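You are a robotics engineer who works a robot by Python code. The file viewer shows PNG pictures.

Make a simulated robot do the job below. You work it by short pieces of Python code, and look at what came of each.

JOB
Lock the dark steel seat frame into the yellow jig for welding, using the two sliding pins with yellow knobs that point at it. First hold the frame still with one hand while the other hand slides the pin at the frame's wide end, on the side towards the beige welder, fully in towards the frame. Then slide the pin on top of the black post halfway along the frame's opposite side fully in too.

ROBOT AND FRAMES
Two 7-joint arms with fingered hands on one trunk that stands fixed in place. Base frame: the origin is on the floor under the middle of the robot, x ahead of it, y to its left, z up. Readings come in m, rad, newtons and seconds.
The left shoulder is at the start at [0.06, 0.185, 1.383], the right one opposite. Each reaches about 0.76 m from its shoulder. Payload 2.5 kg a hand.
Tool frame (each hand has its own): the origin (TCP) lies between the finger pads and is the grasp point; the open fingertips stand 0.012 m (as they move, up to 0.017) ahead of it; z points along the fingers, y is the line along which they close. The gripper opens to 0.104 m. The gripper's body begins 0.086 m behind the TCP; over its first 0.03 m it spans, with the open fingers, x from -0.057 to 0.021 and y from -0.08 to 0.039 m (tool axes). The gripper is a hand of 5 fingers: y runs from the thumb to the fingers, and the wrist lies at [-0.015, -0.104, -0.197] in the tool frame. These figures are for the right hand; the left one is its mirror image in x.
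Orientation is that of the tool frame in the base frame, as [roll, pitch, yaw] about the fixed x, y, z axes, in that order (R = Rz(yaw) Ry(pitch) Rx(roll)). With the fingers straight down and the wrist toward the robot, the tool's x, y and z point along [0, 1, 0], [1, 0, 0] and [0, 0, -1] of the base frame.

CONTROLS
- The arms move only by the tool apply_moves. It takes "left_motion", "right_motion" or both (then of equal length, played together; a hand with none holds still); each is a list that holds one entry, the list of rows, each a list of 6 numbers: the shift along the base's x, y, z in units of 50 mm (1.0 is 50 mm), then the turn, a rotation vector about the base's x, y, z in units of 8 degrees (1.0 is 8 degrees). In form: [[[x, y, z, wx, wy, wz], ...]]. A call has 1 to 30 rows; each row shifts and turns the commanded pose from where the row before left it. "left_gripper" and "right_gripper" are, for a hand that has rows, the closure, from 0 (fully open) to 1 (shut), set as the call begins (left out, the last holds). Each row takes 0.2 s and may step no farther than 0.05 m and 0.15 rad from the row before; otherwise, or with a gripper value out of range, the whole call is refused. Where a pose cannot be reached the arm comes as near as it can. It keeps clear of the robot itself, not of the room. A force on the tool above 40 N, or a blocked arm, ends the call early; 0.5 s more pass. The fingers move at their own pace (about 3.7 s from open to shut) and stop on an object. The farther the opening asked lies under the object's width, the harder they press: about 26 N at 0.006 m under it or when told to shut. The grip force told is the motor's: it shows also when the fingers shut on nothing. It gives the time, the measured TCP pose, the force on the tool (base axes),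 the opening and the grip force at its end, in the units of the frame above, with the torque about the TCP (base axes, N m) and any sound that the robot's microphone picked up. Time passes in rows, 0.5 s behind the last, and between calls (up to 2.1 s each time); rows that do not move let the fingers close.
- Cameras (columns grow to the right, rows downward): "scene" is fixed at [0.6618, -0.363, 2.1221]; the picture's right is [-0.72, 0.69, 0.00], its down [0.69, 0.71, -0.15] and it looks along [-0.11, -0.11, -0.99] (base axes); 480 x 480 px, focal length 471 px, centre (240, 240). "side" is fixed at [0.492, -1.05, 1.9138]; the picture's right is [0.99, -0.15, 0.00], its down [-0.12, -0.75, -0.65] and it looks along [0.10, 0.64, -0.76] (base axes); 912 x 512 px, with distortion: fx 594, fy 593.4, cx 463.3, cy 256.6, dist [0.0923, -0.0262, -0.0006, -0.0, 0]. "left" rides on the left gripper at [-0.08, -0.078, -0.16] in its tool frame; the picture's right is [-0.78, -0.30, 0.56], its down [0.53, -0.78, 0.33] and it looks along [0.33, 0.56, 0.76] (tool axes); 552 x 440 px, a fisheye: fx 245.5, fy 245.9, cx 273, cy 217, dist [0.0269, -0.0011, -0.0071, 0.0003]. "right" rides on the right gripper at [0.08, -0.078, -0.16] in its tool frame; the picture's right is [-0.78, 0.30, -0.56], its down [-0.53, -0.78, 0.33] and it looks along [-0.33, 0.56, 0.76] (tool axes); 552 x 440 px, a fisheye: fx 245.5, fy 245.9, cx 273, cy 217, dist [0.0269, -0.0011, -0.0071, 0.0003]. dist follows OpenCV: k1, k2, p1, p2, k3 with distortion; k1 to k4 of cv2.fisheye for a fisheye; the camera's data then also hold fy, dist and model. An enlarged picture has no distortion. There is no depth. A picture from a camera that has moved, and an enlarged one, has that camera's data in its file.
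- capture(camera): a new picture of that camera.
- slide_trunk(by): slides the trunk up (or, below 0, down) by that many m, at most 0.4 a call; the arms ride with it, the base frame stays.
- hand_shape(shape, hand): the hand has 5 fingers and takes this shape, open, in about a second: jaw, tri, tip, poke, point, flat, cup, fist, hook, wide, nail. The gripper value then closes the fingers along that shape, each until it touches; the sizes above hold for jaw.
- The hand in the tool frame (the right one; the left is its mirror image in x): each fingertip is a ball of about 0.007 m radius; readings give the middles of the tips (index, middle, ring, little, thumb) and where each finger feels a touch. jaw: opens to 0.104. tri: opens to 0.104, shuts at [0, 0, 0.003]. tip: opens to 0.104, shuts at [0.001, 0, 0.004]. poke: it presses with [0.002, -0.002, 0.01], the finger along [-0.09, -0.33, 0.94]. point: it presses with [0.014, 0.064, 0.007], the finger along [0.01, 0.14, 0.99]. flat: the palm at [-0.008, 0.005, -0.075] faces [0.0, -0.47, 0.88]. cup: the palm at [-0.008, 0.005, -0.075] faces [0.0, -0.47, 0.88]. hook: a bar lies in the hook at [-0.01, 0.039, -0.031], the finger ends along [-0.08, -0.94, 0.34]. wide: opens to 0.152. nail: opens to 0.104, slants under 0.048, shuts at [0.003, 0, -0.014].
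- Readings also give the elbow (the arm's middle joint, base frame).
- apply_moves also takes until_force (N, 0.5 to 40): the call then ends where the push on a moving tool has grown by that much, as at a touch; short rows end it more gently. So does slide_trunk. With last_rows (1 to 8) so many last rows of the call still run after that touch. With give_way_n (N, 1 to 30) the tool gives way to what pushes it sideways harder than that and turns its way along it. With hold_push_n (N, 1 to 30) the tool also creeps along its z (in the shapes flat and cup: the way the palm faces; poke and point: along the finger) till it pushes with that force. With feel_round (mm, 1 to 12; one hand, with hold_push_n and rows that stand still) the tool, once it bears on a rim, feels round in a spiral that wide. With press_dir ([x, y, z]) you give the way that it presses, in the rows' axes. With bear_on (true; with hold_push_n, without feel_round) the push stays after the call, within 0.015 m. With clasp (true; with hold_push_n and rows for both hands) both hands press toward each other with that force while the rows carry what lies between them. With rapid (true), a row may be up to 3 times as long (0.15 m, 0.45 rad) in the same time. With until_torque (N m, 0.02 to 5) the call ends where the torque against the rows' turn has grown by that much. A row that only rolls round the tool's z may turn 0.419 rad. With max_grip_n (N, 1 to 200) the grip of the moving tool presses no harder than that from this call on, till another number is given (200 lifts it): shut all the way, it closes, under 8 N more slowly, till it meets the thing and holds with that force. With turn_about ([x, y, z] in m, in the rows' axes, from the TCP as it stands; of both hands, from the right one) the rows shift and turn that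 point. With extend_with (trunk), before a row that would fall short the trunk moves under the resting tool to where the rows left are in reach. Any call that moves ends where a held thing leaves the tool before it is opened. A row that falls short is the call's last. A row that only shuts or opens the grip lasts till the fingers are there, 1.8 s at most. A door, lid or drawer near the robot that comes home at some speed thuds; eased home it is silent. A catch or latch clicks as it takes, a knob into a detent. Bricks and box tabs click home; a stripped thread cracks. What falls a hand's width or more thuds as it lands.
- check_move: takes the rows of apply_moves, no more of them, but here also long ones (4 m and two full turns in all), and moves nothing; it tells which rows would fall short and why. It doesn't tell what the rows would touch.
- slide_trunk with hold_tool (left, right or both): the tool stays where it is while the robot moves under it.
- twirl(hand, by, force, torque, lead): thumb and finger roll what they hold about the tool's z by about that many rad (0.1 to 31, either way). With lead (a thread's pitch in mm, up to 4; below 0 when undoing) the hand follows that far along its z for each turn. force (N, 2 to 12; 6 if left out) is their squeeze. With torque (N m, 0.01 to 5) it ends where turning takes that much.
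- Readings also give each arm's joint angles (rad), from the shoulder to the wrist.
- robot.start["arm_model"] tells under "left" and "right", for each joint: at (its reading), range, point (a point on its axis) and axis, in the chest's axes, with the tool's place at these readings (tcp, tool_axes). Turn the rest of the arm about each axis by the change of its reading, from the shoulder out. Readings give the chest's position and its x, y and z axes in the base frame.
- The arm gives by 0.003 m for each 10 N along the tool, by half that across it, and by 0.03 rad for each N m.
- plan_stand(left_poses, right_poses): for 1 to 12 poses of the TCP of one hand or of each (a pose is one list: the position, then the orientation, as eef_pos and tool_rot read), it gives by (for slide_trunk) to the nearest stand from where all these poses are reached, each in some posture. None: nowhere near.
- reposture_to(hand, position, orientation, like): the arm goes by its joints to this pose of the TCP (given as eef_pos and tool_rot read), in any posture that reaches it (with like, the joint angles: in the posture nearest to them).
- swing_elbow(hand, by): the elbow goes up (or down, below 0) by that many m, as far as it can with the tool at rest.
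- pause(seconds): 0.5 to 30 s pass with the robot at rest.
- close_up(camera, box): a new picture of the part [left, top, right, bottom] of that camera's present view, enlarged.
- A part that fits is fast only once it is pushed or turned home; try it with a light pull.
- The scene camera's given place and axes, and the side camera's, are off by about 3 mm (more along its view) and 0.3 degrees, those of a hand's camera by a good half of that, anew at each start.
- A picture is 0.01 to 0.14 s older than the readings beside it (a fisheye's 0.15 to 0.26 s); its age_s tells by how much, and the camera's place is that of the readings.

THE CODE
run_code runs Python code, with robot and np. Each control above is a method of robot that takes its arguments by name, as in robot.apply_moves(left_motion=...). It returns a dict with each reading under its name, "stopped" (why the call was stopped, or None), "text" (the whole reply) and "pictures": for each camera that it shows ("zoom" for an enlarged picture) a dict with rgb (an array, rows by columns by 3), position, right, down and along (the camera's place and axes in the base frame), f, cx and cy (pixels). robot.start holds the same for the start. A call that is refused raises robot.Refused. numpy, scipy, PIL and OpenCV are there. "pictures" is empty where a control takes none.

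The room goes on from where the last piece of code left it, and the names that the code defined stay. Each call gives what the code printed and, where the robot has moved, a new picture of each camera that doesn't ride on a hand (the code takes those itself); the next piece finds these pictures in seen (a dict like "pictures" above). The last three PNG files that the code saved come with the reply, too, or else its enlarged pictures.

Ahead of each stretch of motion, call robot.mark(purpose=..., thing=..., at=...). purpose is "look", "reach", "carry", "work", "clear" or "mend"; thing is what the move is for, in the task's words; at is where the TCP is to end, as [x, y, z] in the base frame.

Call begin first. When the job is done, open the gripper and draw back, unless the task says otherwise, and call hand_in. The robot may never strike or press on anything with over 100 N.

Request:
begin()

```text
The code runs in /workdir/runs/start0.
time: 0.0
left_eef_pos: [0.5249, -0.0814, 1.3085]
left_tool_rot: [3.141, 0.001, 1.571]
left_wrist_force: [0.1, -0.2, 0.4]
left_moment: [0.01, -0.02, 0.03]
left_grip_width: 0.1036
left_finger_force: 0.0
left_shape: jaw
left_fingertips: [[-0.005, 0.058, 0.0028], [0.011, 0.0596, 0.0042], [0.0286, 0.06, 0.0], [0.0431, 0.0572, -0.0189], [0.0001, -0.0592, 0.0025]]
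left_joint angles: [1.613, -0.049, -1.14, 1.223, 0.84, -1.726, 1.077]
left_elbow: [0.3279, 0.1527, 1.3994]
right_eef_pos: [0.3144, -0.4276, 1.3144]
right_tool_rot: [3.141, -0.001, 1.571]
right_wrist_force: [0.2, 0.3, -0.8]
right_moment: [-0.01, 0.0, 0.0]
right_grip_width: 0.104
right_finger_force: 0.1
right_shape: jaw
right_fingertips: [[0.0059, 0.0581, 0.0033], [-0.0116, 0.0588, 0.0041], [-0.0277, 0.0588, 0.0005], [-0.0435, 0.0574, -0.0183], [-0.0006, -0.0588, 0.0018]]
right_joint angles: [0.023, 1.157, 0.958, 1.977, 1.361, -1.962, 0.065]
right_elbow: [0.0743, -0.4374, 1.2879]
trunk travel left (down, up): [-0.778, 0.162]
chest position: [0.0003, 0.0012, 1.3825]
chest axes: [[1.0, 0.0, 0.0], [0.0, 1.0, 0.0], [0.0, 0.0, 1.0]]
at 0 s; pictures: scene, side
```

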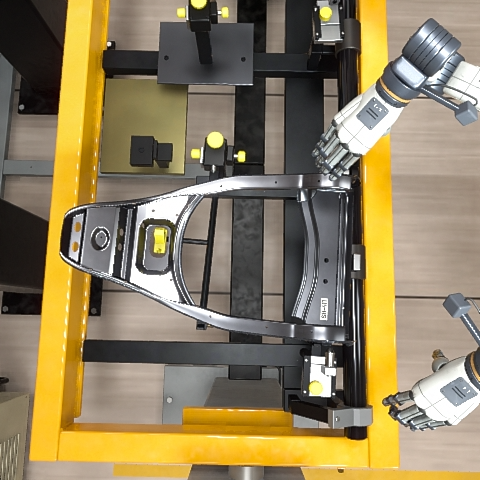

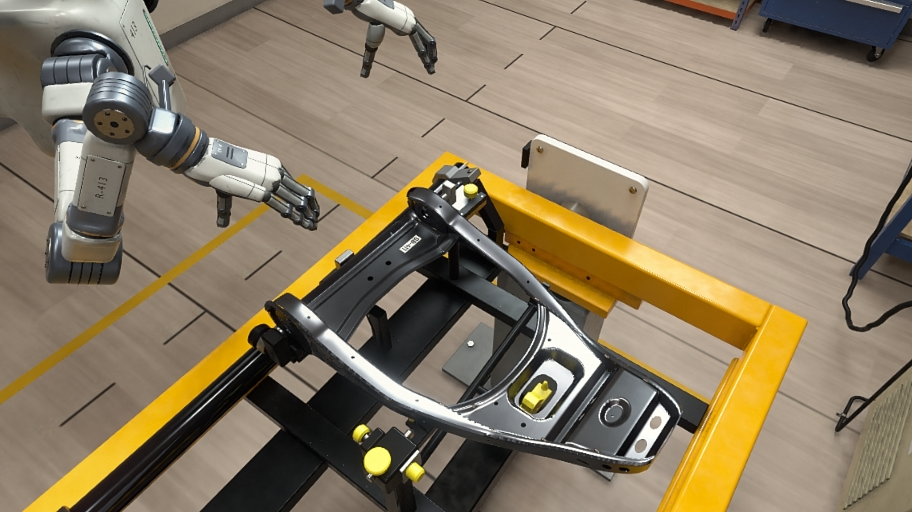

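```python
from PIL import Image
import cv2
print(robot.start.keys())
for k,v in robot.start['pictures'].items():
    print(k,{a:b for a,b in v.items() if a!='rgb'})
z1=robot.close_up(camera='scene',box=[280,320,380,420])
z2=robot.close_up(camera='side',box=[410,140,510,240])
z3=robot.close_up(camera='side',box=[330,390,450,510])
for i,z in enumerate([z1,z2,z3]):
    p=z['pictures']['zoom']
    print({a:b for a,b in p.items() if a!='rgb'},p['rgb'].shape)
    Image.fromarray(p['rgb']).save(f'z{i}.png')
```

```text
dict_keys(['stopped', 'text', 'time', 'left_eef_pos', 'left_tool_rot', 'left_wrist_force', 'left_moment', 'left_grip_width', 'left_finger_force', 'left_shape', 'left_fingertips', 'left_joint angles', 'left_elbow', 'right_eef_pos', 'right_tool_rot', 'right_wrist_force', 'right_moment', 'right_grip_width', 'right_finger_force', 'right_shape', 'right_fingertips', 'right_joint angles', 'right_elbow', 'trunk travel left (down, up)', 'chest position', 'chest axes', 'pictures', 'arm_model'])
scene {'position': array([ 0.6618, -0.363 ,  2.1221]), 'right': array([-0.7198,  0.6942,  0.    ]), 'down': array([ 0.686 ,  0.7114, -0.1527]), 'along': array([-0.106 , -0.1099, -0.9883]), 'f': 471.2, 'cx': 240.0, 'cy': 240.0, 'age_s': 0.042}
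right {'position': array([ 0.2372, -0.3469,  1.4745]), 'right': array([ 0.2968, -0.7746,  0.5585]), 'down': array([-0.7765, -0.5363, -0.3311]), 'along': array([ 0.5559, -0.3353, -0.7606]), 'f': 245.5, 'cx': 273.0, 'cy': 217.0, 'fy': 245.9, 'dist': array([ 0.0269, -0.0011, -0.0071,  0.0003]), 'model': 'fisheye', 'age_s': 0.254}
left {'position': array([ 0.448 , -0.1625,  1.4681]), 'right': array([-0.2953, -0.776 , -0.5574]), 'down': array([-0.7772,  0.5344, -0.3322]), 'along': array([ 0.5557,  0.3351, -0.7609]), 'f': 245.5, 'cx': 273.0, 'cy': 217.0, 'fy': 245.9, 'dist': array([ 0.0269, -0.0011, -0.0071,  0.0003]), 'model': 'fisheye', 'age_s': 0.217}
side {'position': array([ 0.492 , -1.05  ,  1.9138]), 'right': array([ 0.988 , -0.1544,  0.    ]), 'down': array([-0.1177, -0.7529, -0.6476]), 'along': array([ 0.1   ,  0.6398, -0.762 ]), 'f': 594.0, 'cx': 463.3, 'cy': 256.6, 'fy': 593.4, 'dist': array([ 0.0923, -0.0262, -0.0006, -0.    ,  0.    ]), 'model': 'radial', 'age_s': 0.042}
{'position': array([ 0.6618, -0.363 ,  2.1221]), 'right': array([-0.7198,  0.6942,  0.    ]), 'down': array([ 0.686 ,  0.7114, -0.1527]), 'along': array([-0.106 , -0.1099, -0.9883]), 'f': 2261.7, 'cx': -192.0, 'cy': -384.0, 'age_s': 0.042} (480, 480, 3)
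{'position': array([ 0.492 , -1.05  ,  1.9138]), 'right': array([ 0.988 , -0.1544,  0.    ]), 'down': array([-0.1177, -0.7529, -0.6476]), 'along': array([ 0.1   ,  0.6398, -0.762 ]), 'f': 3062.3, 'cx': 472.9, 'cy': 599.4, 'age_s': 0.042} (514, 912, 3)
{'position': array([ 0.492 , -1.05  ,  1.9138]), 'right': array([ 0.988 , -0.1544,  0.    ]), 'down': array([-0.1177, -0.7529, -0.6476]), 'along': array([ 0.1   ,  0.6398, -0.762 ]), 'f': 2597.5, 'cx': 773.6, 'cy': -579.3, 'age_s': 0.042} (514, 912, 3)
at 0 s; pictures: z0.png, z1.png, z2.png
```

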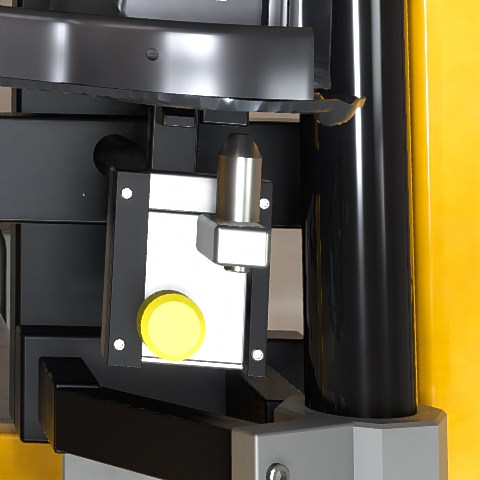

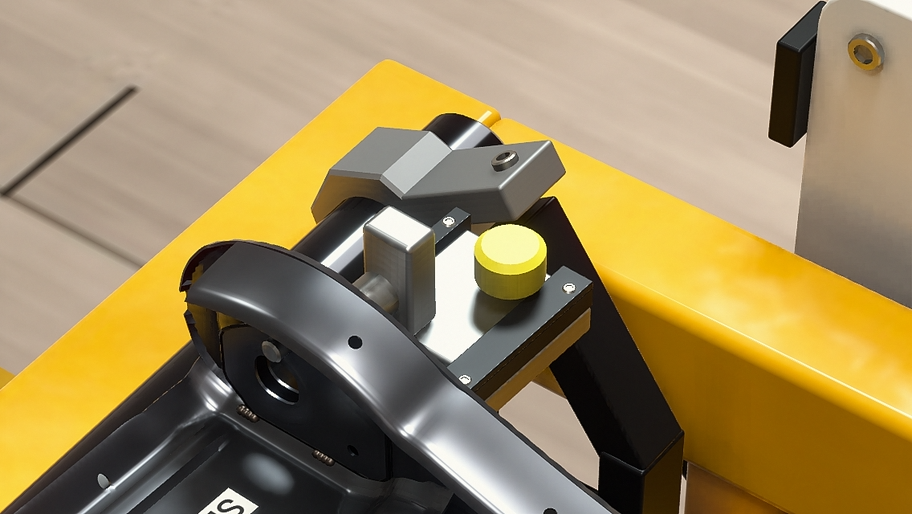

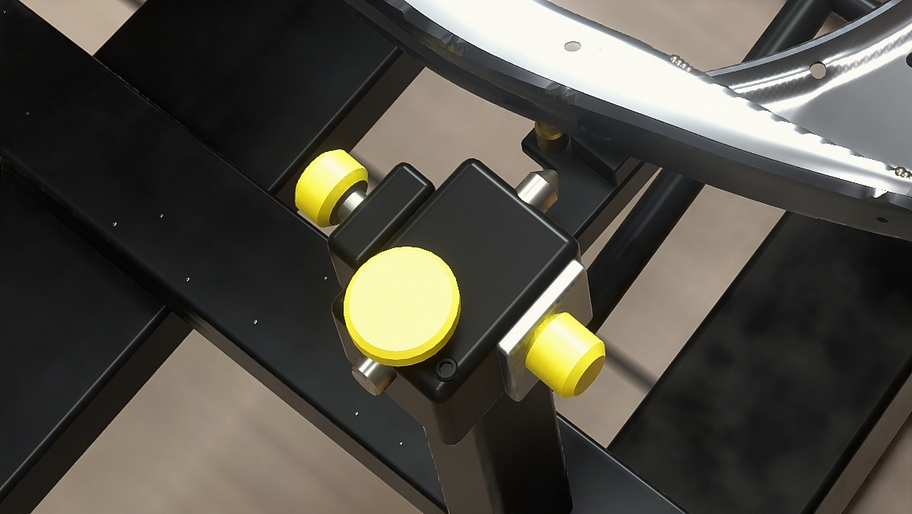

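```python
Z={}
Z['sc1']=z1['pictures']['zoom'];Z['sd1']=z2['pictures']['zoom'];Z['sd2']=z3['pictures']['zoom']
def zoom(cam,box,name):
    p=robot.close_up(camera=cam,box=box)['pictures']['zoom']
    Z[name]=p
    Image.fromarray(p['rgb']).save(name+'.png')
    return p
zoom('scene',[175,115,255,195],'sc2')
zoom('scene',[40,100,400,460],'sc3')
Image.fromarray(robot.start['pictures']['scene']['rgb']).resize((1200,1200),Image.LANCZOS).save('sc3.png')
im=np.hstack([robot.start['pictures']['left']['rgb'],robot.start['pictures']['right']['rgb']])
Image.fromarray(im).resize((1656,660),Image.LANCZOS).save('hands.png')
print(robot.start['arm_model'])
```

```text
{'left': {'at': [1.61199, -0.04904, -1.1397, 1.22382, 0.84038, -1.72631, 1.07739], 'range': [[-1.15192, 2.96706], [-0.40143, 2.56563], [-2.56563, 2.56563], [0.03491, 2.51327], [-2.86234, 2.86234], [-2.00713, 2.00713], [-3.00197, 3.00197]], 'point': [[0.06, 0.1262, 0.0], [0.06, 0.185, 0.0], [0.1408, 0.181, 0.0033], [0.3282, 0.1536, 0.0194], [0.3708, 0.0865, 0.0511], [0.4205, -0.0673, 0.1226], [0.4536, -0.0673, 0.0787]], 'axis': [[0.0, -1.0, 0.0], [-0.0412, 0.0, 0.9992], [-0.998, 0.049, -0.0411], [0.017, -0.4174, -0.9086], [-0.2813, 0.87, -0.4049], [-0.7034, -0.4739, -0.5297], [-0.6013, -0.0007, 0.799]], 'slides': [False, False, False, False, False, False, False], 'tcp': [0.5249, -0.0822, -0.0747], 'tool_axes': [[-0.0007, 1.0, 0.0003], [1.0, 0.0007, -0.0006], [-0.0006, 0.0003, -1.0]]}, 'right': {'at': [0.02356, 1.15646, 0.95784, 1.97746, 1.36066, -1.96088, 0.0644], 'range': [[-1.15192, 2.96706], [-0.40143, 2.56563], [-2.56563, 2.56563], [0.03491, 2.51327], [-2.86234, 2.86234], [-2.00713, 2.00713], [-3.00197, 3.00197]], 'point': [[0.06, -0.1262, 0.0], [0.06, -0.185, 0.0], [0.0607, -0.2592, -0.0326], [0.0737, -0.4388, -0.0934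], [0.1206, -0.4532, -0.0233], [0.2104, -0.4427, 0.1286], [0.2435, -0.4427, 0.0846]], 'axis': [[0.0, -1.0, 0.0], [-0.9997, 0.0, -0.0235], [0.0095, -0.9154, -0.4025], [-0.8301, -0.2316, 0.5073], [0.5084, 0.0597, 0.8591], [0.0511, -0.9979, 0.0391], [0.6017, -0.0004, -0.7987]], 'slides': [False, False, False, False, False, False, False], 'tcp': [0.3149, -0.4278, -0.0687], 'tool_axes': [[0.0003, 1.0, -0.0003], [1.0, -0.0003, -0.0002], [-0.0002, -0.0003, -1.0]]}}
at 0 s; pictures: sc2.png, sc3.png, hands.png
```

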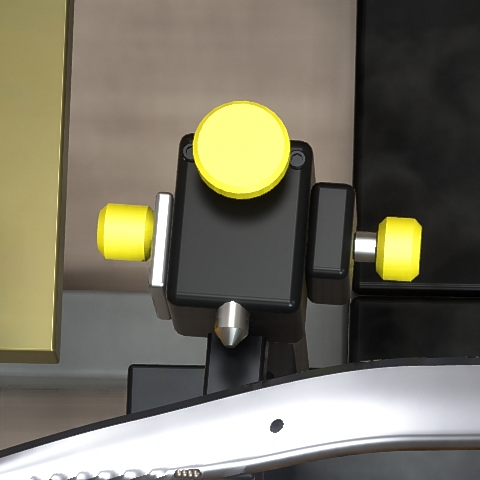

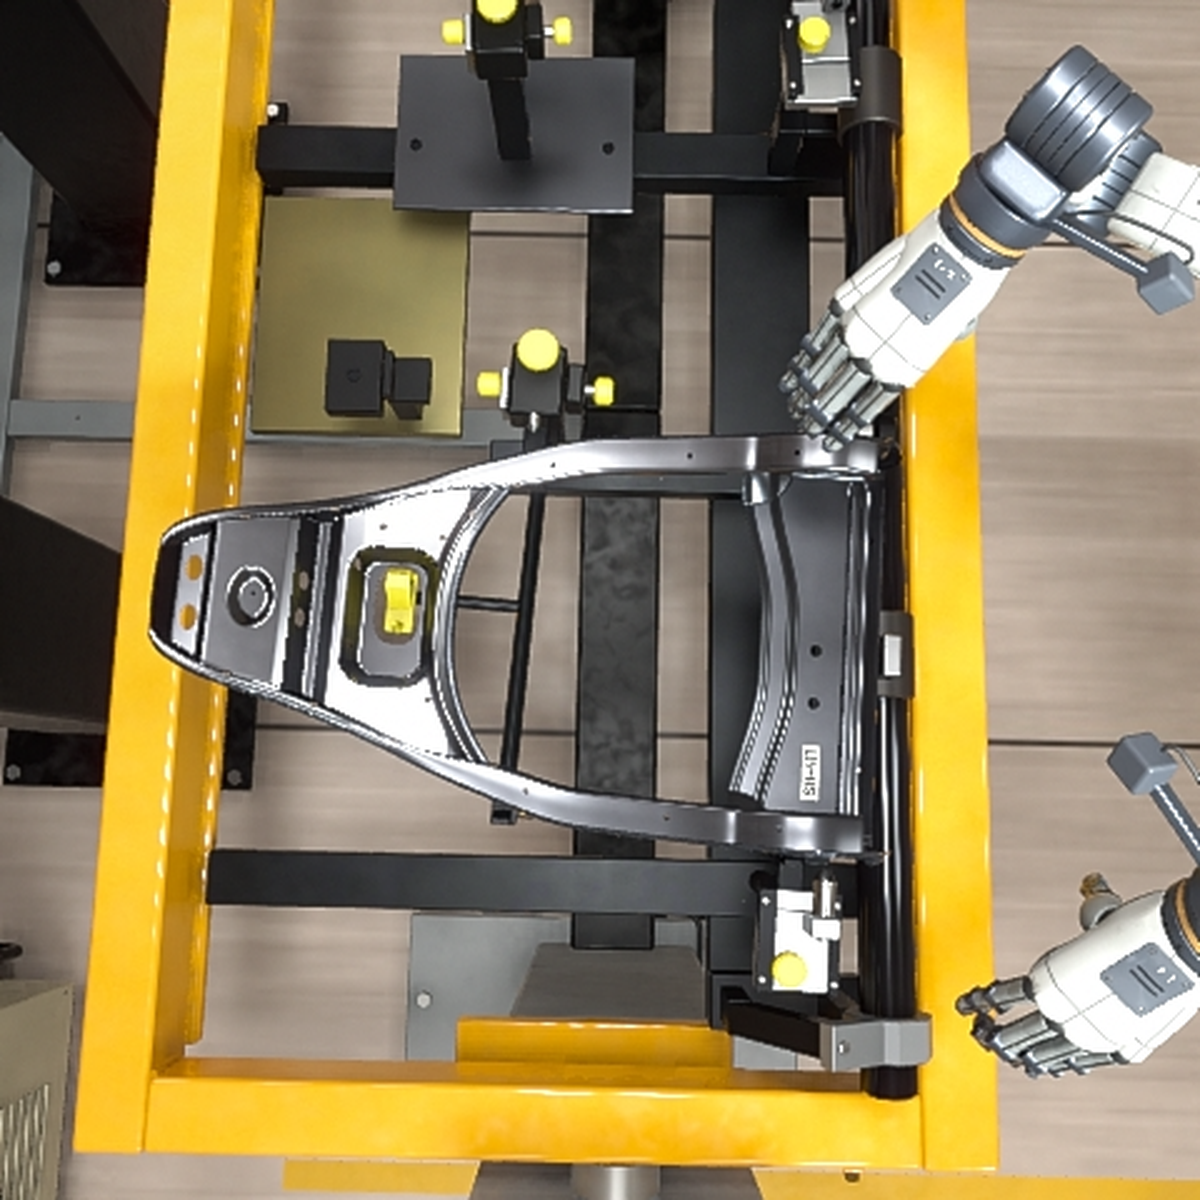

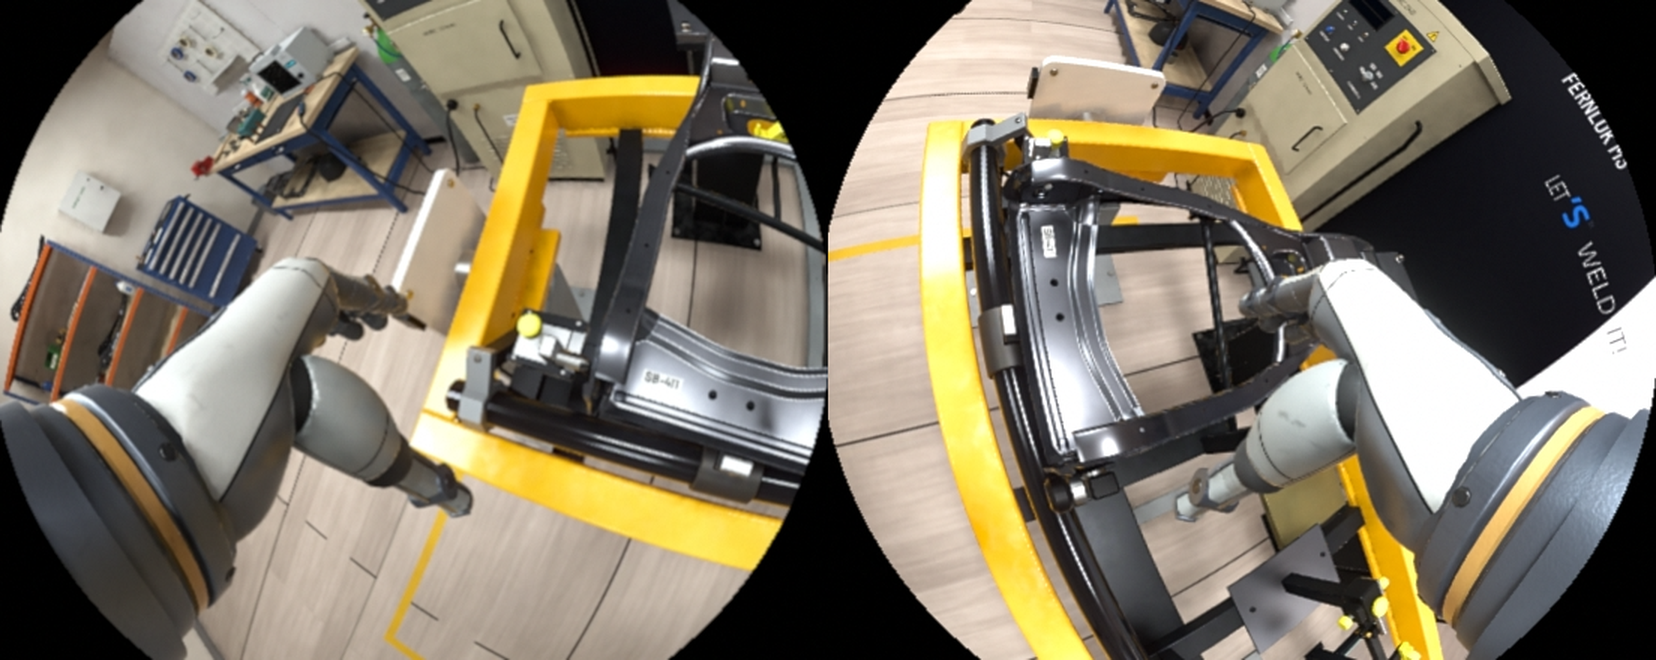

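```python
def ray(p,u,v):
    fx=p['f'];fy=p.get('fy',fx)
    K=np.array([[fx,0,p['cx']],[0,fy,p['cy']],[0,0,1.]])
    pt=np.array([[[u,v]]],float)
    m=p.get('model')
    if m=='fisheye': x,y=cv2.fisheye.undistortPoints(pt,K,np.array(p['dist'],float))[0,0]
    elif m=='radial': x,y=cv2.undistortPoints(pt,K,np.array(p['dist'],float))[0,0]
    else: x,y=(u-p['cx'])/fx,(v-p['cy'])/fy
    d=np.array(p['along'])+x*np.array(p['right'])+y*np.array(p['down'])
    return np.array(p['position']),d/np.linalg.norm(d)
def tri(*obs):
    A=np.zeros((3,3));b=np.zeros(3);R=[ray(*o) for o in obs]
    for o,d in R:
        M=np.eye(3)-np.outer(d,d);A+=M;b+=M@o
    X=np.linalg.solve(A,b)
    return X,[round(float(np.linalg.norm(np.cross(X-o,d))),4) for o,d in R]
def atz(p,u,v,z):
    o,d=ray(p,u,v);return o+d*(z-o[2])/d[2]
def proj(p,X):
    X=np.atleast_2d(np.array(X,float))-p['position']
    c=np.stack([X@p['right'],X@p['down'],X@p['along']],1)
    fx=p['f'];fy=p.get('fy',fx)
    K=np.array([[fx,0,p['cx']],[0,fy,p['cy']],[0,0,1.]])
    m=p.get('model')
    if m=='fisheye': return cv2.fisheye.projectPoints(c[:,None,:],np.zeros(3),np.zeros(3),K,np.array(p['dist'],float))[0][:,0]
    if m=='radial': return cv2.projectPoints(c,np.zeros(3),np.zeros(3),K,np.array(p['dist'],float))[0][:,0]
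    return np.stack([c[:,0]/c[:,2]*fx+p['cx'],c[:,1]/c[:,2]*fy+p['cy']],1)
np.set_printoptions(precision=4,suppress=True)
print('knob1 top',tri((Z['sc1'],174,326),(Z['sd1'],510,245)))
print('screw far-left',tri((Z['sc1'],119,344),(Z['sd1'],569,288)))
print('screw near-left',tri((Z['sc1'],127,193),(Z['sd1'],465,380)))
print('screw far-right',tri((Z['sc1'],258,355),(Z['sd1'],449,221)))
print('block top',tri((Z['sc1'],242,246),(Z['sd1'],399,226)))
print('frame hole',tri((Z['sc1'],153,54),(Z['sd1'],355,342)))
print('knob2 top',tri((Z['sc2'],241.5,147),(Z['sd2'],402,300)))
print('pin2 tip',tri((Z['sc2'],232,346),(Z['sd2'],553,174)))
print('frame hole2',tri((Z['sc2'],277,426),(Z['sd2'],573,46)))
print('side knob',tri((Z['sc2'],100,231),(Z['sd2'],588,376)))
zoom('side',[250,150,560,400],'sd3')
zoom('scene',[260,160,380,280],'sc4')
zoom('scene',[260,250,380,370],'sc5')
```

```text
knob1 top (array([ 0.6532, -0.1266,  1.0385]), [0.0012, 0.0012])
screw far-left (array([ 0.6774, -0.1343,  1.0175]), [0.0013, 0.0013])
screw near-left (array([ 0.6258, -0.1804,  1.017 ]), [0.0011, 0.0011])
screw far-right (array([ 0.6338, -0.0852,  1.0171]), [0.0014, 0.0014])
block top (array([ 0.606 , -0.1353,  1.0637]), [0.0014, 0.0014])
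frame hole (array([ 0.5766, -0.2274,  1.0925]), [0.0013, 0.0013])
knob2 top (array([ 0.422 , -0.695 ,  1.0574]), [0.0009, 0.0009])
pin2 tip (array([ 0.4759, -0.6458,  1.0299]), [0.0008, 0.0008])
frame hole2 (array([ 0.4884, -0.6057,  1.0466]), [0.0008, 0.0008])
side knob (array([ 0.4805, -0.7185,  1.0265]), [0.0009, 0.0009])
at 0 s; pictures: sd3.png, sc4.png, sc5.png
```

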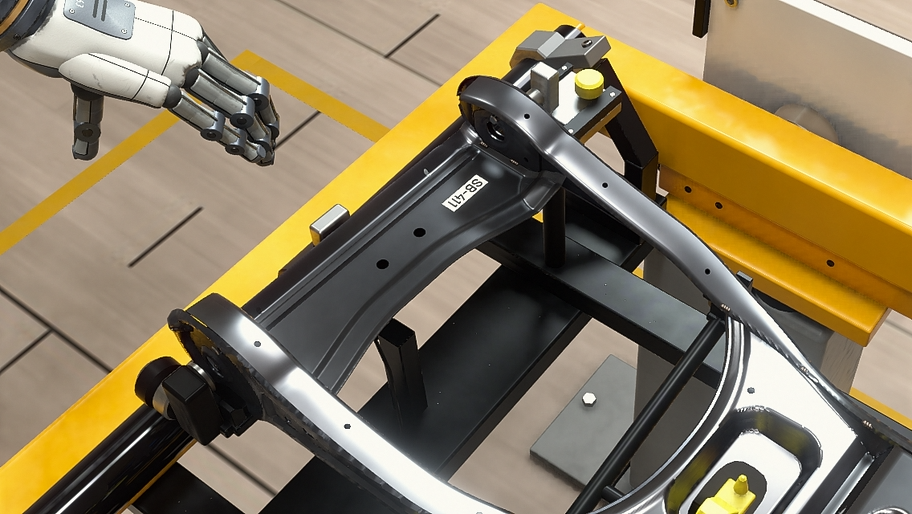

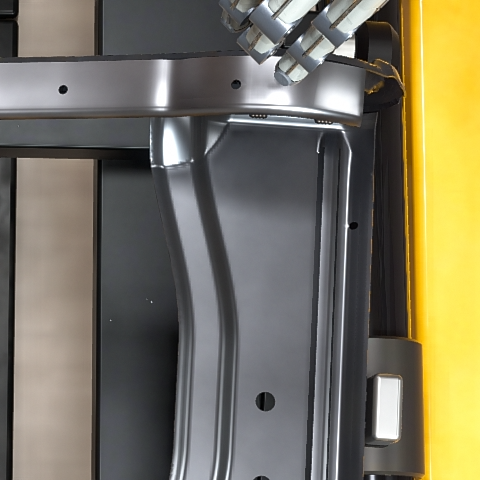

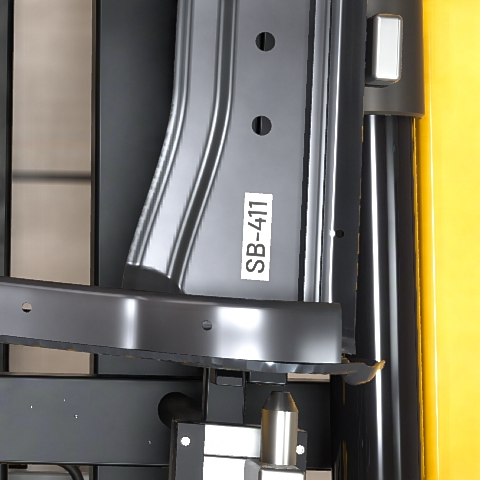

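```python
a=np.radians(41.7)
U=np.array([np.cos(a),np.sin(a),0]);V=np.array([np.sin(a),-np.cos(a),0]);W=np.array([0,0,1.])
def J(X): X=np.array(X);return np.array([X@U,X@V,X[2]])
def B(u,v,z): return u*U+v*V+z*W
def T(name,*obs):
    X,e=tri(*obs);print(name,X,'jig',J(X),e);return X
k1=T('knob1 top',(Z['sc1'],174,326),(Z['sd1'],510,245))
T('screw far-left',(Z['sc1'],119,344),(Z['sd1'],569,288))
T('screw near-left',(Z['sc1'],127,193),(Z['sd1'],465,380))
T('screw far-right',(Z['sc1'],258,355),(Z['sd1'],449,221))
T('block top',(Z['sc1'],242,246),(Z['sd1'],399,226))
T('frame hole',(Z['sc1'],153,54),(Z['sd1'],355,342))
T('bracket screw',(Z['sc1'],278,474),(Z['sd1'],505,158))
k2=T('knob2 top',(Z['sc2'],241.5,147),(Z['sd2'],402,300))
T('pin2 tip',(Z['sc2'],232,346),(Z['sd2'],553,174))
T('frame hole2',(Z['sc2'],277,426),(Z['sd2'],573,46))
T('side knob',(Z['sc2'],100,231),(Z['sd2'],588,376))
T('plate hole a',(Z['sc5'],265,41),(Z['sd3'],382,264))
T('plate hole b',(Z['sc5'],262,125),(Z['sd3'],419,232.5))
T('label',(Z['sc5'],256.5,236),(Z['sd3'],464,194))
T('R rail hole1',(Z['sc4'],236,84),(Z['sd3'],257,344))
T('R rail hole2',(Z['sc4'],63,89.5),(Z['sd3'],347,426))
T('L rail hole1',(Z['sc5'],207,325),(Z['sd3'],527,116))
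T('L rail hole2',(Z['sc5'],26,307),(Z['sd3'],605,185))
T('stop top',(Z['sc5'],387,48),(Z['sd3'],329,219))
zoom('side',[240,270,360,390],'sd4')
zoom('left',[320,170,470,300],'l1')
zoom('right',[100,60,220,160],'r1')
```

```text
knob1 top [ 0.6532 -0.1266  1.0385] jig [0.4034 0.5291 1.0385] [0.0012, 0.0012]
screw far-left [ 0.6774 -0.1343  1.0175] jig [0.4164 0.5508 1.0175] [0.0013, 0.0013]
screw near-left [ 0.6258 -0.1804  1.017 ] jig [0.3472 0.551  1.017 ] [0.0011, 0.0011]
screw far-right [ 0.6338 -0.0852  1.0171] jig [0.4165 0.4853 1.0171] [0.0014, 0.0014]
block top [ 0.606  -0.1353  1.0637] jig [0.3624 0.5041 1.0637] [0.0014, 0.0014]
frame hole [ 0.5766 -0.2274  1.0925] jig [0.2793 0.5534 1.0925] [0.0013, 0.0013]
bracket screw [ 0.6656 -0.0387  1.0079] jig [0.4712 0.4717 1.0079] [0.0012, 0.0012]
knob2 top [ 0.422  -0.695   1.0574] jig [-0.1473  0.7996  1.0574] [0.0009, 0.0009]
pin2 tip [ 0.4759 -0.6458  1.0299] jig [-0.0742  0.7988  1.0299] [0.0008, 0.0008]
frame hole2 [ 0.4884 -0.6057  1.0466] jig [-0.0383  0.7771  1.0466] [0.0008, 0.0008]
side knob [ 0.4805 -0.7185  1.0265] jig [-0.1192  0.8561  1.0265] [0.0009, 0.0009]
plate hole a [ 0.4248 -0.3088  0.9981] jig [0.1118 0.5131 0.9981] [0.0017, 0.0017]
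plate hole b [ 0.4622 -0.2748  0.9977] jig [0.1623 0.5126 0.9977] [0.0014, 0.0014]
label [ 0.5107 -0.231   0.9967] jig [0.2276 0.5122 0.9967] [0.0019, 0.0019]
R rail hole1 [ 0.3272 -0.4507  1.0902] jig [-0.0556  0.5542  1.0902] [0.0018, 0.0018]
R rail hole2 [ 0.3928 -0.5206  1.0611] jig [-0.0531  0.65    1.0611] [0.0014, 0.0014]
L rail hole1 [ 0.5768 -0.2277  1.093 ] jig [0.2792 0.5537 1.093 ] [0.0013, 0.0013]
L rail hole2 [ 0.6396 -0.3002  1.0643] jig [0.2779 0.6496 1.0643] [0.0012, 0.0012]
stop top [ 0.3784 -0.2563  1.0115] jig [0.112  0.4431 1.0115] [0.0019, 0.0019]
at 0 s; pictures: sd4.png, l1.png, r1.png
```

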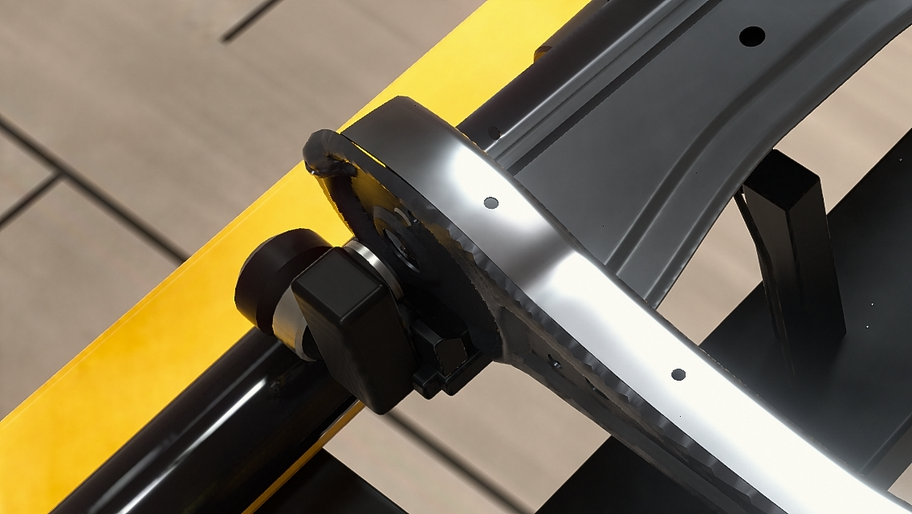

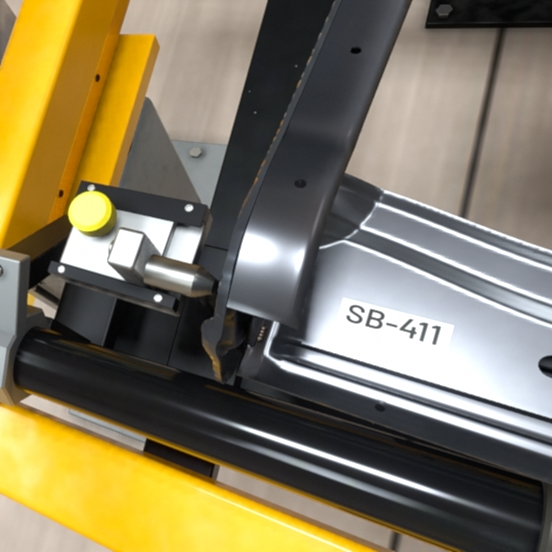

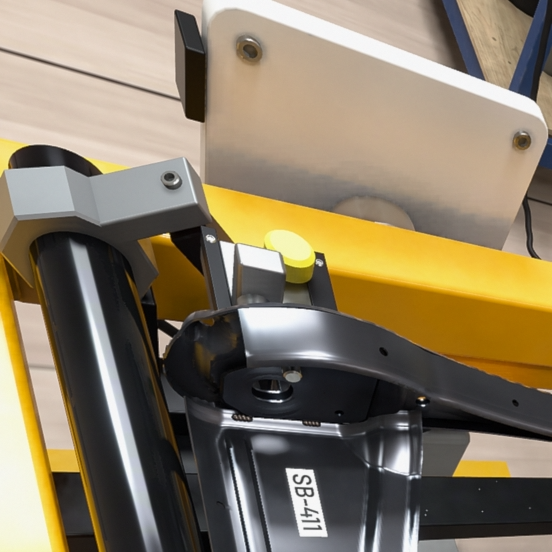

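```python
T('blk2 screw',(Z['sc2'],189,151),(Z['sd2'],446,369))
T('blk2 front corner +v',(Z['sc2'],174,298),(Z['sd2'],573,241))
T('blk2 front corner -v',(Z['sc2'],295,303),(Z['sd2'],471,162))
T('side block corner',(Z['sc2'],345,273),(Z['sd2'],404,166))
T('side plate corner',(Z['sc2'],160,288),(Z['sd2'],578,264))
zoom('side',[345,420,431,500],'sd5')
zoom('side',[160,110,340,240],'hand')
zoom('right',[320,360,400,440],'r2')
```

```text
blk2 screw [ 0.434  -0.7138  1.0398] jig [-0.1508  0.8216  1.0398] [0.0012, 0.0012]
blk2 front corner +v [ 0.4803 -0.6745  1.0367] jig [-0.0901  0.8231  1.0367] [0.0006, 0.0006]
blk2 front corner -v [ 0.4472 -0.6396  1.0364] jig [-0.0916  0.7751  1.0364] [0.0003, 0.0003]
side block corner [ 0.4233 -0.6357  1.0326] jig [-0.1068  0.7562  1.0326] [0.0005, 0.0005]
side plate corner [ 0.4811 -0.682   1.0344] jig [-0.0945  0.8293  1.0344] [0.0005, 0.0005]
at 0 s; pictures: sd5.png, hand.png, r2.png
```

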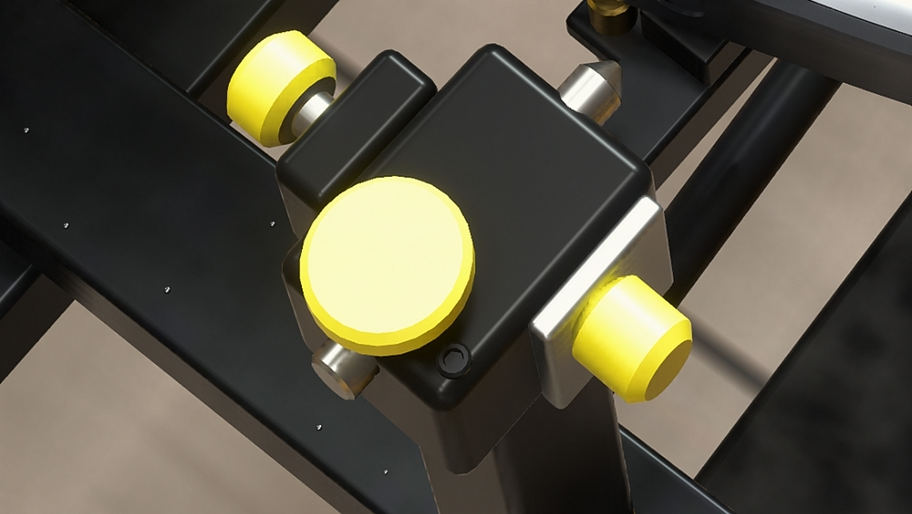

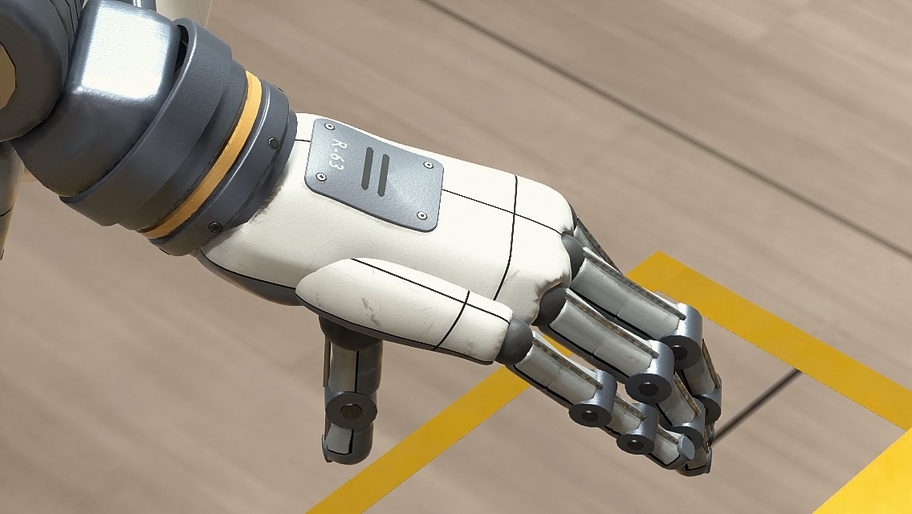

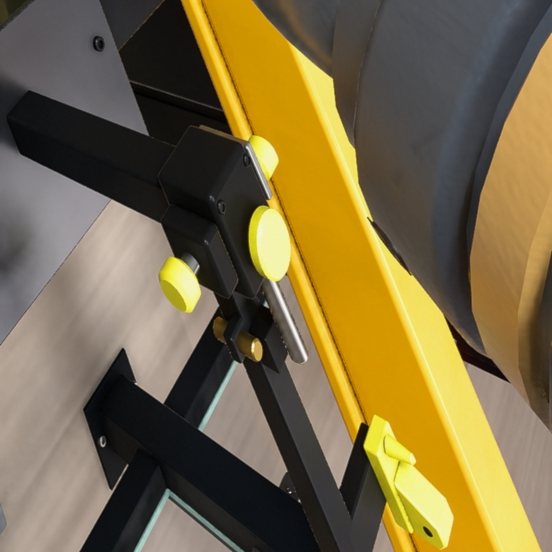

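```python
from scipy.spatial.transform import Rotation as Rot, Slerp
p=zoom('scene',[235,145,315,225],'sc6')
zoom('side',[310,330,430,430],'sd6')
zoom('right',[150,220,330,330],'r3')
def Rtool(yaw_deg,tilt_deg=0,roll_deg=0):
    # yaw: heading of tool y in base; tilt: fingers forward along heading; roll about heading
    h=np.array([np.cos(np.radians(yaw_deg)),np.sin(np.radians(yaw_deg)),0])
    t=np.radians(tilt_deg)
    z=-W*np.cos(t)+h*np.sin(t); y=h*np.cos(t)+W*np.sin(t); x=np.cross(y,z)
    return Rot.from_rotvec(h*np.radians(roll_deg))*Rot.from_matrix(np.stack([x,y,z],1))
def pose(P,R): return [float(x) for x in list(P)+list(R.as_euler('xyz'))]
for tilt in (20,25,30,35):
    RL=Rtool(-30,tilt)
    r=robot.plan_stand(left_poses=[pose(B(0.435,0.529,1.029),RL),pose(B(0.39,0.529,1.029),RL),pose(B(0.435,0.529,1.08),RL)])
    print(tilt,r['text'])
print(robot.plan_stand(right_poses=[pose(B(-0.054,0.65,1.05),Rtool(41.7))])['text'])
for tilt in (0,5,10,20):
    print(tilt,robot.plan_stand(right_poses=[pose(B(-0.147,0.80,1.053),Rtool(-48.3,tilt)),pose(B(-0.11,0.80,1.053),Rtool(-48.3,tilt))])['text'])
```

```text
20 by: None
25 by: None
30 by: -0.2
35 by: -0.2
by: -0.1
0 by: None
5 by: None
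10 by: -0.1
20 by: -0.2
at 0 s; pictures: scene, side, sc6.png, sd6.png, r3.png
```

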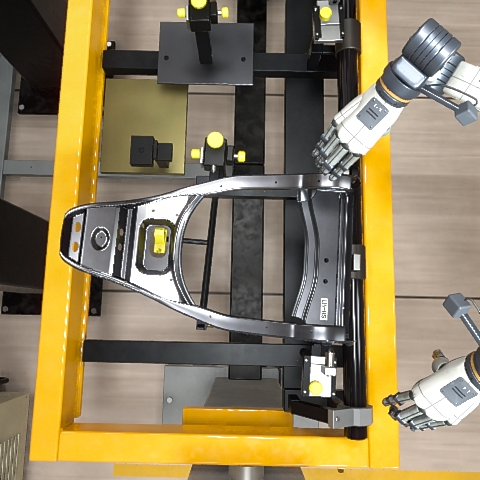

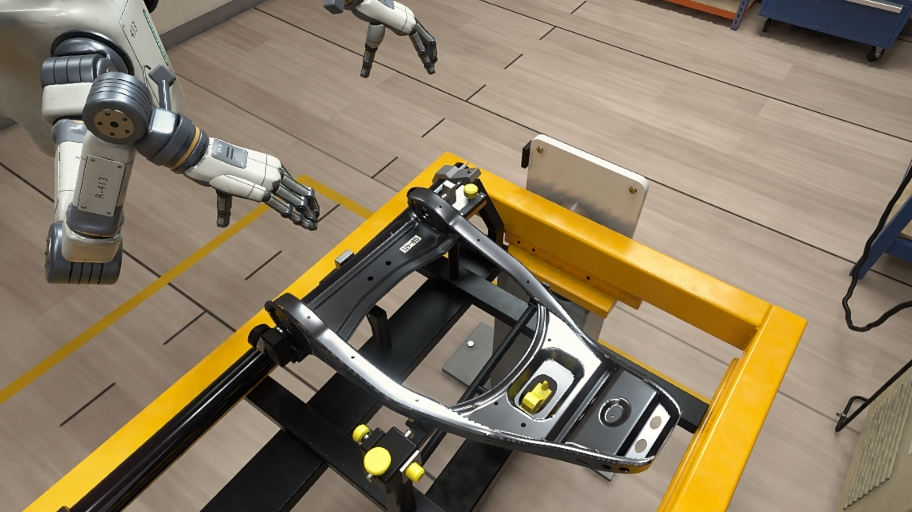

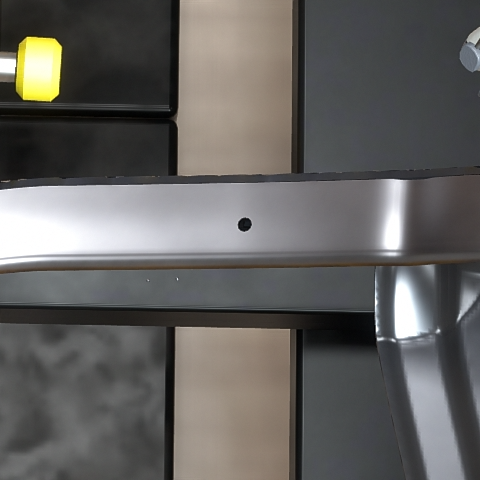

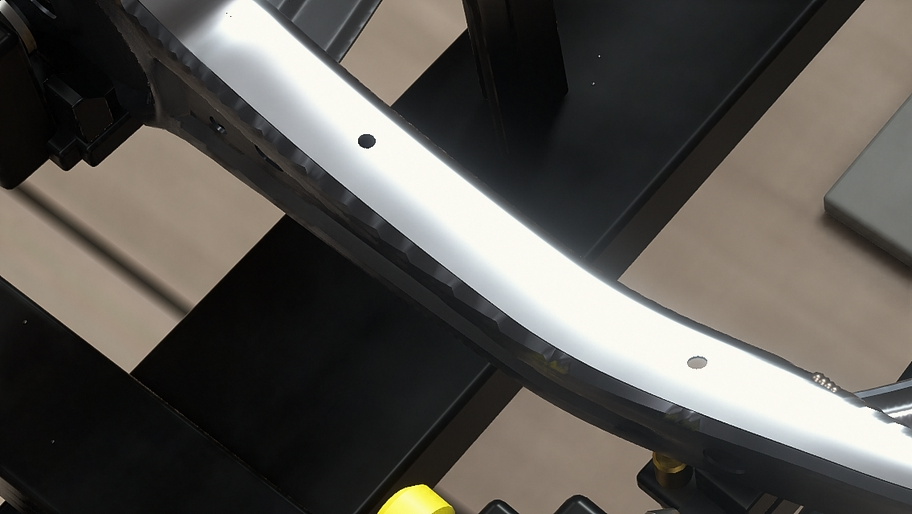

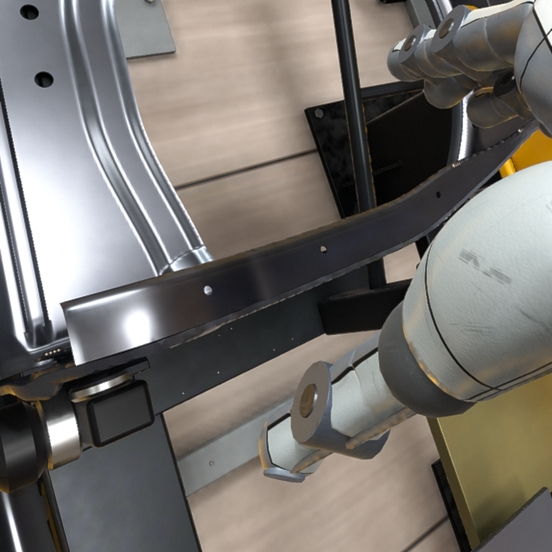

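```python
AM=robot.start['arm_model']
def fk(hand,q,chest):
    m=AM[hand];R=np.eye(3);t=np.zeros(3);pts=[]
    for i in range(7):
        p=np.array(m['point'][i]);ax=np.array(m['axis'][i]);ax=ax/np.linalg.norm(ax)
        pts.append(R@p+t+chest)
        Ri=Rot.from_rotvec(ax*(q[i]-m['at'][i])).as_matrix()
        t=R@(p-Ri@p)+t;R=R@Ri
    return R@np.array(m['tcp'])+t+chest,R@np.array(m['tool_axes']).T,pts
from scipy.optimize import least_squares
def ik(hand,P,R,chest,q0):
    rg=np.array(AM[hand]['range'])
    def f(q):
        p,r,_=fk(hand,q,chest)
        return np.r_[(p-P)*10,Rot.from_matrix(r@R.as_matrix().T).as_rotvec()*2,(q-q0)*0.01]
    s=least_squares(f,np.clip(q0,rg[:,0]+.01,rg[:,1]-.01),bounds=(rg[:,0],rg[:,1]))
    p,r,pts=fk(hand,s.x,chest)
    return s.x,np.linalg.norm(p-P),pts
for c in (120,180,245,300,350):
    zz=np.interp(c,[120,245,350],[1.055,1.061,1.066])
    r0=np.interp(c,[120,245,350],[177,175,172]);r1=np.interp(c,[120,245,350],[268,267,265])
    print(c,J(atz(Z['sc6'],c,r0,zz)),J(atz(Z['sc6'],c,r1,zz-0.003)))
qL=np.array(robot.start['left_joint angles']);qR=np.array(robot.start['right_joint angles'])
for dz in (-0.12,-0.16,-0.2):
    ch=np.array([0,0.001,1.3825+dz])
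    for tilt in (25,30,35):
        q,e,pts=ik('left',B(0.435,0.529,1.029),Rtool(-30,tilt),ch,qL)
        print(dz,'L',tilt,q.round(2),round(e,4),'d',np.linalg.norm(pts[5]-pts[1]).round(3),'elbow',J(pts[3]),'wrist',J(pts[5]))
    q,e,pts=ik('right',B(-0.054,0.64,1.05),Rtool(41.7),ch,qR)
    print(dz,'R hold',q.round(2),round(e,4),'d',np.linalg.norm(pts[5]-pts[1]).round(3),'elbow',J(pts[3]),'wrist',J(pts[5]))
    for tilt in (8,12,20):
        q2,e,pts=ik('right',B(-0.147,0.80,1.053),Rtool(-48.3,tilt),ch,q)
        print(dz,'R knob',tilt,q2.round(2),round(e,4),'d',np.linalg.norm(pts[5]-pts[1]).round(3),'elbow',J(pts[3]),'wrist',J(pts[5]))
```

```text
120 [-0.0692  0.7005  1.055 ] [-0.0335  0.6978  1.052 ]
180 [-0.0705  0.6772  1.0579] [-0.0347  0.6746  1.0549]
245 [-0.0718  0.6522  1.061 ] [-0.036   0.6497  1.058 ]
300 [-0.0733  0.6311  1.0636] [-0.0373  0.6287  1.0606]
350 [-0.0746  0.6121  1.066 ] [-0.0385  0.6096  1.063 ]
-0.12 L 25 [ 1.28 -0.08 -1.3   0.63  0.83 -0.44  0.38] 0.0 d 0.516 elbow [0.3339 0.1027 1.1899] wrist [0.3933 0.3552 1.1636]
-0.12 L 30 [ 1.25 -0.02 -1.38  0.73  0.62 -0.36  0.65] 0.0 d 0.509 elbow [0.3447 0.0903 1.1822] wrist [0.3898 0.3447 1.1476]
-0.12 L 35 [ 1.18  0.01 -1.3   0.8   0.33 -0.31  0.83] 0.0 d 0.504 elbow [0.346  0.0803 1.1643] wrist [0.3868 0.3356 1.1306]
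-0.12 R hold [ 0.53  1.06  0.34  1.    1.29 -1.81 -1.24] 0.0 d 0.485 elbow [-0.1771  0.4088  1.1633] wrist [-0.1586  0.655   1.2472]
-0.12 R knob 8 [ 0.66  1.02  0.33  0.85  0.46 -1.12  0.02] 0.0 d 0.5 elbow [-0.1584  0.4172  1.1664] wrist [-0.162   0.669   1.2338]
-0.12 R knob 12 [ 0.56  0.95  0.49  0.96  0.39 -1.09  0.01] 0.0 d 0.488 elbow [-0.1566  0.4083  1.1453] wrist [-0.162   0.6567  1.2242]
-0.12 R knob 20 [ 0.49  0.78  0.73  1.13  0.26 -1.02 -0.09] 0.0 d 0.469 elbow [-0.137   0.3923  1.1089] wrist [-0.162   0.6343  1.2026]
-0.16 L 25 [ 1.33 -0.05 -1.26  0.72  0.83 -0.55  0.39] 0.0 d 0.51 elbow [0.3435 0.0993 1.1646] wrist [0.3933 0.3552 1.1636]
-0.16 L 30 [ 1.31  0.02 -1.33  0.83  0.67 -0.46  0.6 ] 0.0 d 0.501 elbow [0.3544 0.0866 1.1569] wrist [0.3898 0.3447 1.1475]
-0.16 L 35 [ 1.26  0.05 -1.32  0.9   0.44 -0.4   0.79] 0.0 d 0.495 elbow [0.3588 0.0767 1.1435] wrist [0.3868 0.3356 1.1306]
-0.16 R hold [ 0.66  1.1   0.28  0.99  1.28 -1.89 -1.19] 0.0 d 0.485 elbow [-0.1737  0.4171  1.1414] wrist [-0.1586  0.655   1.2472]
-0.16 R knob 8 [ 0.77  1.07  0.24  0.85  0.47 -1.2   0.03] 0.0 d 0.499 elbow [-0.1605  0.4235  1.1461] wrist [-0.162   0.669   1.2338]
-0.16 R knob 12 [ 0.65  1.01  0.41  0.98  0.41 -1.18  0.03] 0.0 d 0.487 elbow [-0.1609  0.4157  1.1248] wrist [-0.162   0.6567  1.2242]
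-0.16 R knob 20 [ 0.54  0.85  0.67  1.16  0.28 -1.12 -0.06] 0.0 d 0.465 elbow [-0.1435  0.4018  1.0861] wrist [-0.162   0.6343  1.2026]
-0.2 L 25 [ 1.39 -0.04 -1.2   0.76  0.85 -0.64  0.36] 0.0 d 0.507 elbow [0.3479 0.0995 1.1409] wrist [0.3933 0.3552 1.1636]
-0.2 L 30 [ 1.36  0.03 -1.27  0.87  0.73 -0.55  0.54] 0.0 d 0.497 elbow [0.3596 0.0862 1.1326] wrist [0.3898 0.3447 1.1475]
-0.2 L 35 [ 1.33  0.08 -1.3   0.95  0.55 -0.48  0.72] 0.0 d 0.489 elbow [0.3663 0.0758 1.1223] wrist [0.3868 0.3356 1.1306]
-0.2 R hold [ 0.86  1.11  0.2   0.96  1.23 -1.98 -1.16] 0.0 d 0.489 elbow [-0.1644  0.4265  1.1217] wrist [-0.1586  0.6549  1.2472]
-0.2 R knob 8 [ 0.95  1.1   0.14  0.83  0.46 -1.27  0.02] 0.0 d 0.502 elbow [-0.1572  0.4305  1.1287] wrist [-0.162   0.669   1.2338]
-0.2 R knob 12 [ 0.79  1.06  0.32  0.96  0.42 -1.25  0.03] 0.0 d 0.489 elbow [-0.1601  0.4239  1.1069] wrist [-0.162   0.6567  1.2242]
-0.2 R knob 20 [ 0.64  0.91  0.61  1.16  0.27 -1.2  -0.05] 0.0 d 0.465 elbow [-0.1444  0.4127  1.0664] wrist [-0.162   0.6343  1.2026]
at 0 s; pictures: none, as the robot has not moved
```

```python
T('knob1 3cam',(Z['sc1'],174,326),(Z['sd1'],510,245),(Z['l1'],90,209))
print('knob1 left only',J(atz(Z['l1'],90,209,1.0385)))
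print('hole2 right only',J(atz(Z['r3'],324,249,1.0611)),J(atz(Z['r3'],207,290,1.0902)))
def show(r,hands=('left','right')):
    print('t',r['time'],'stopped',r['stopped'])
    for h in hands:
        if h+'_eef_pos' in r:
            print(h,'jig',J(r[h+'_eef_pos']),'F jig',J(r[h+'_wrist_force']).round(1),'w',r[h+'_grip_width'],'gf',r[h+'_finger_force'])
RL=Rtool(-30,30)
robot.mark(purpose='reach',thing='seat frame (right hand) and the yellow knob of the pin at its wide end (left hand)',at=[float(x) for x in B(-0.0543,0.645,1.052)])
r=robot.hand_shape(shape='poke',hand='left')
r=robot.slide_trunk(by=-0.15)
print(r['text'])
zoom('side',[320,0,460,130],'hl')
zoom('scene',[360,340,480,460],'hl2')
c=robot.capture(camera='left')['pictures']['left'];Image.fromarray(c['rgb']).resize((1104,880),Image.LANCZOS).save('l.png')
```

```text
knob1 3cam [ 0.6534 -0.1291  1.0422] jig [0.402  0.5311 1.0422] [0.0016, 0.0021, 0.0015]
knob1 left only [0.4038 0.5336 1.0385]
hole2 right only [-0.0538  0.6584  1.0611] [-0.0561  0.5594  1.0902]
time: 4.0
left_eef_pos: [0.5255, -0.083, 1.1591]
left_tool_rot: [3.141, 0.001, 1.571]
left_wrist_force: [0.3, 0.6, 0.2]
left_moment: [0.04, 0.0, 0.0]
left_grip_width: 0.0001
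left_finger_force: 0.1
left_shape: poke
left_fingertips: [[-0.0026, -0.0002, 0.0033], [0.0098, -0.0039, -0.0471], [0.0244, -0.0073, -0.0559], [0.0371, -0.0081, -0.0618], [-0.0051, -0.0032, -0.0408]]
left_joint angles: [1.609, -0.049, -1.138, 1.225, 0.838, -1.726, 1.077]
left_elbow: [0.3261, 0.1552, 1.2504]
right_eef_pos: [0.3149, -0.4269, 1.1649]
right_tool_rot: [3.141, -0.001, 1.571]
right_wrist_force: [0.1, 0.1, 0.5]
right_moment: [0.01, 0.02, 0.04]
right_grip_width: 0.104
right_finger_force: 0.0
right_shape: jaw
right_fingertips: [[0.0059, 0.0581, 0.0033], [-0.0116, 0.0588, 0.0041], [-0.0277, 0.0588, 0.0005], [-0.0435, 0.0574, -0.0183], [-0.0006, -0.0588, 0.0018]]
right_joint angles: [0.024, 1.154, 0.958, 1.979, 1.358, -1.962, 0.063]
right_elbow: [0.078, -0.4403, 1.1396]
trunk travel left (down, up): [-0.628, 0.312]
chest position: [0.0007, 0.0002, 1.2342]
chest axes: [[1.0, 0.0, 0.0], [0.0, 1.0, 0.0], [0.0, 0.0, 1.0]]
at 4 s; pictures: scene, side, hl.png, hl2.png, l.png
```

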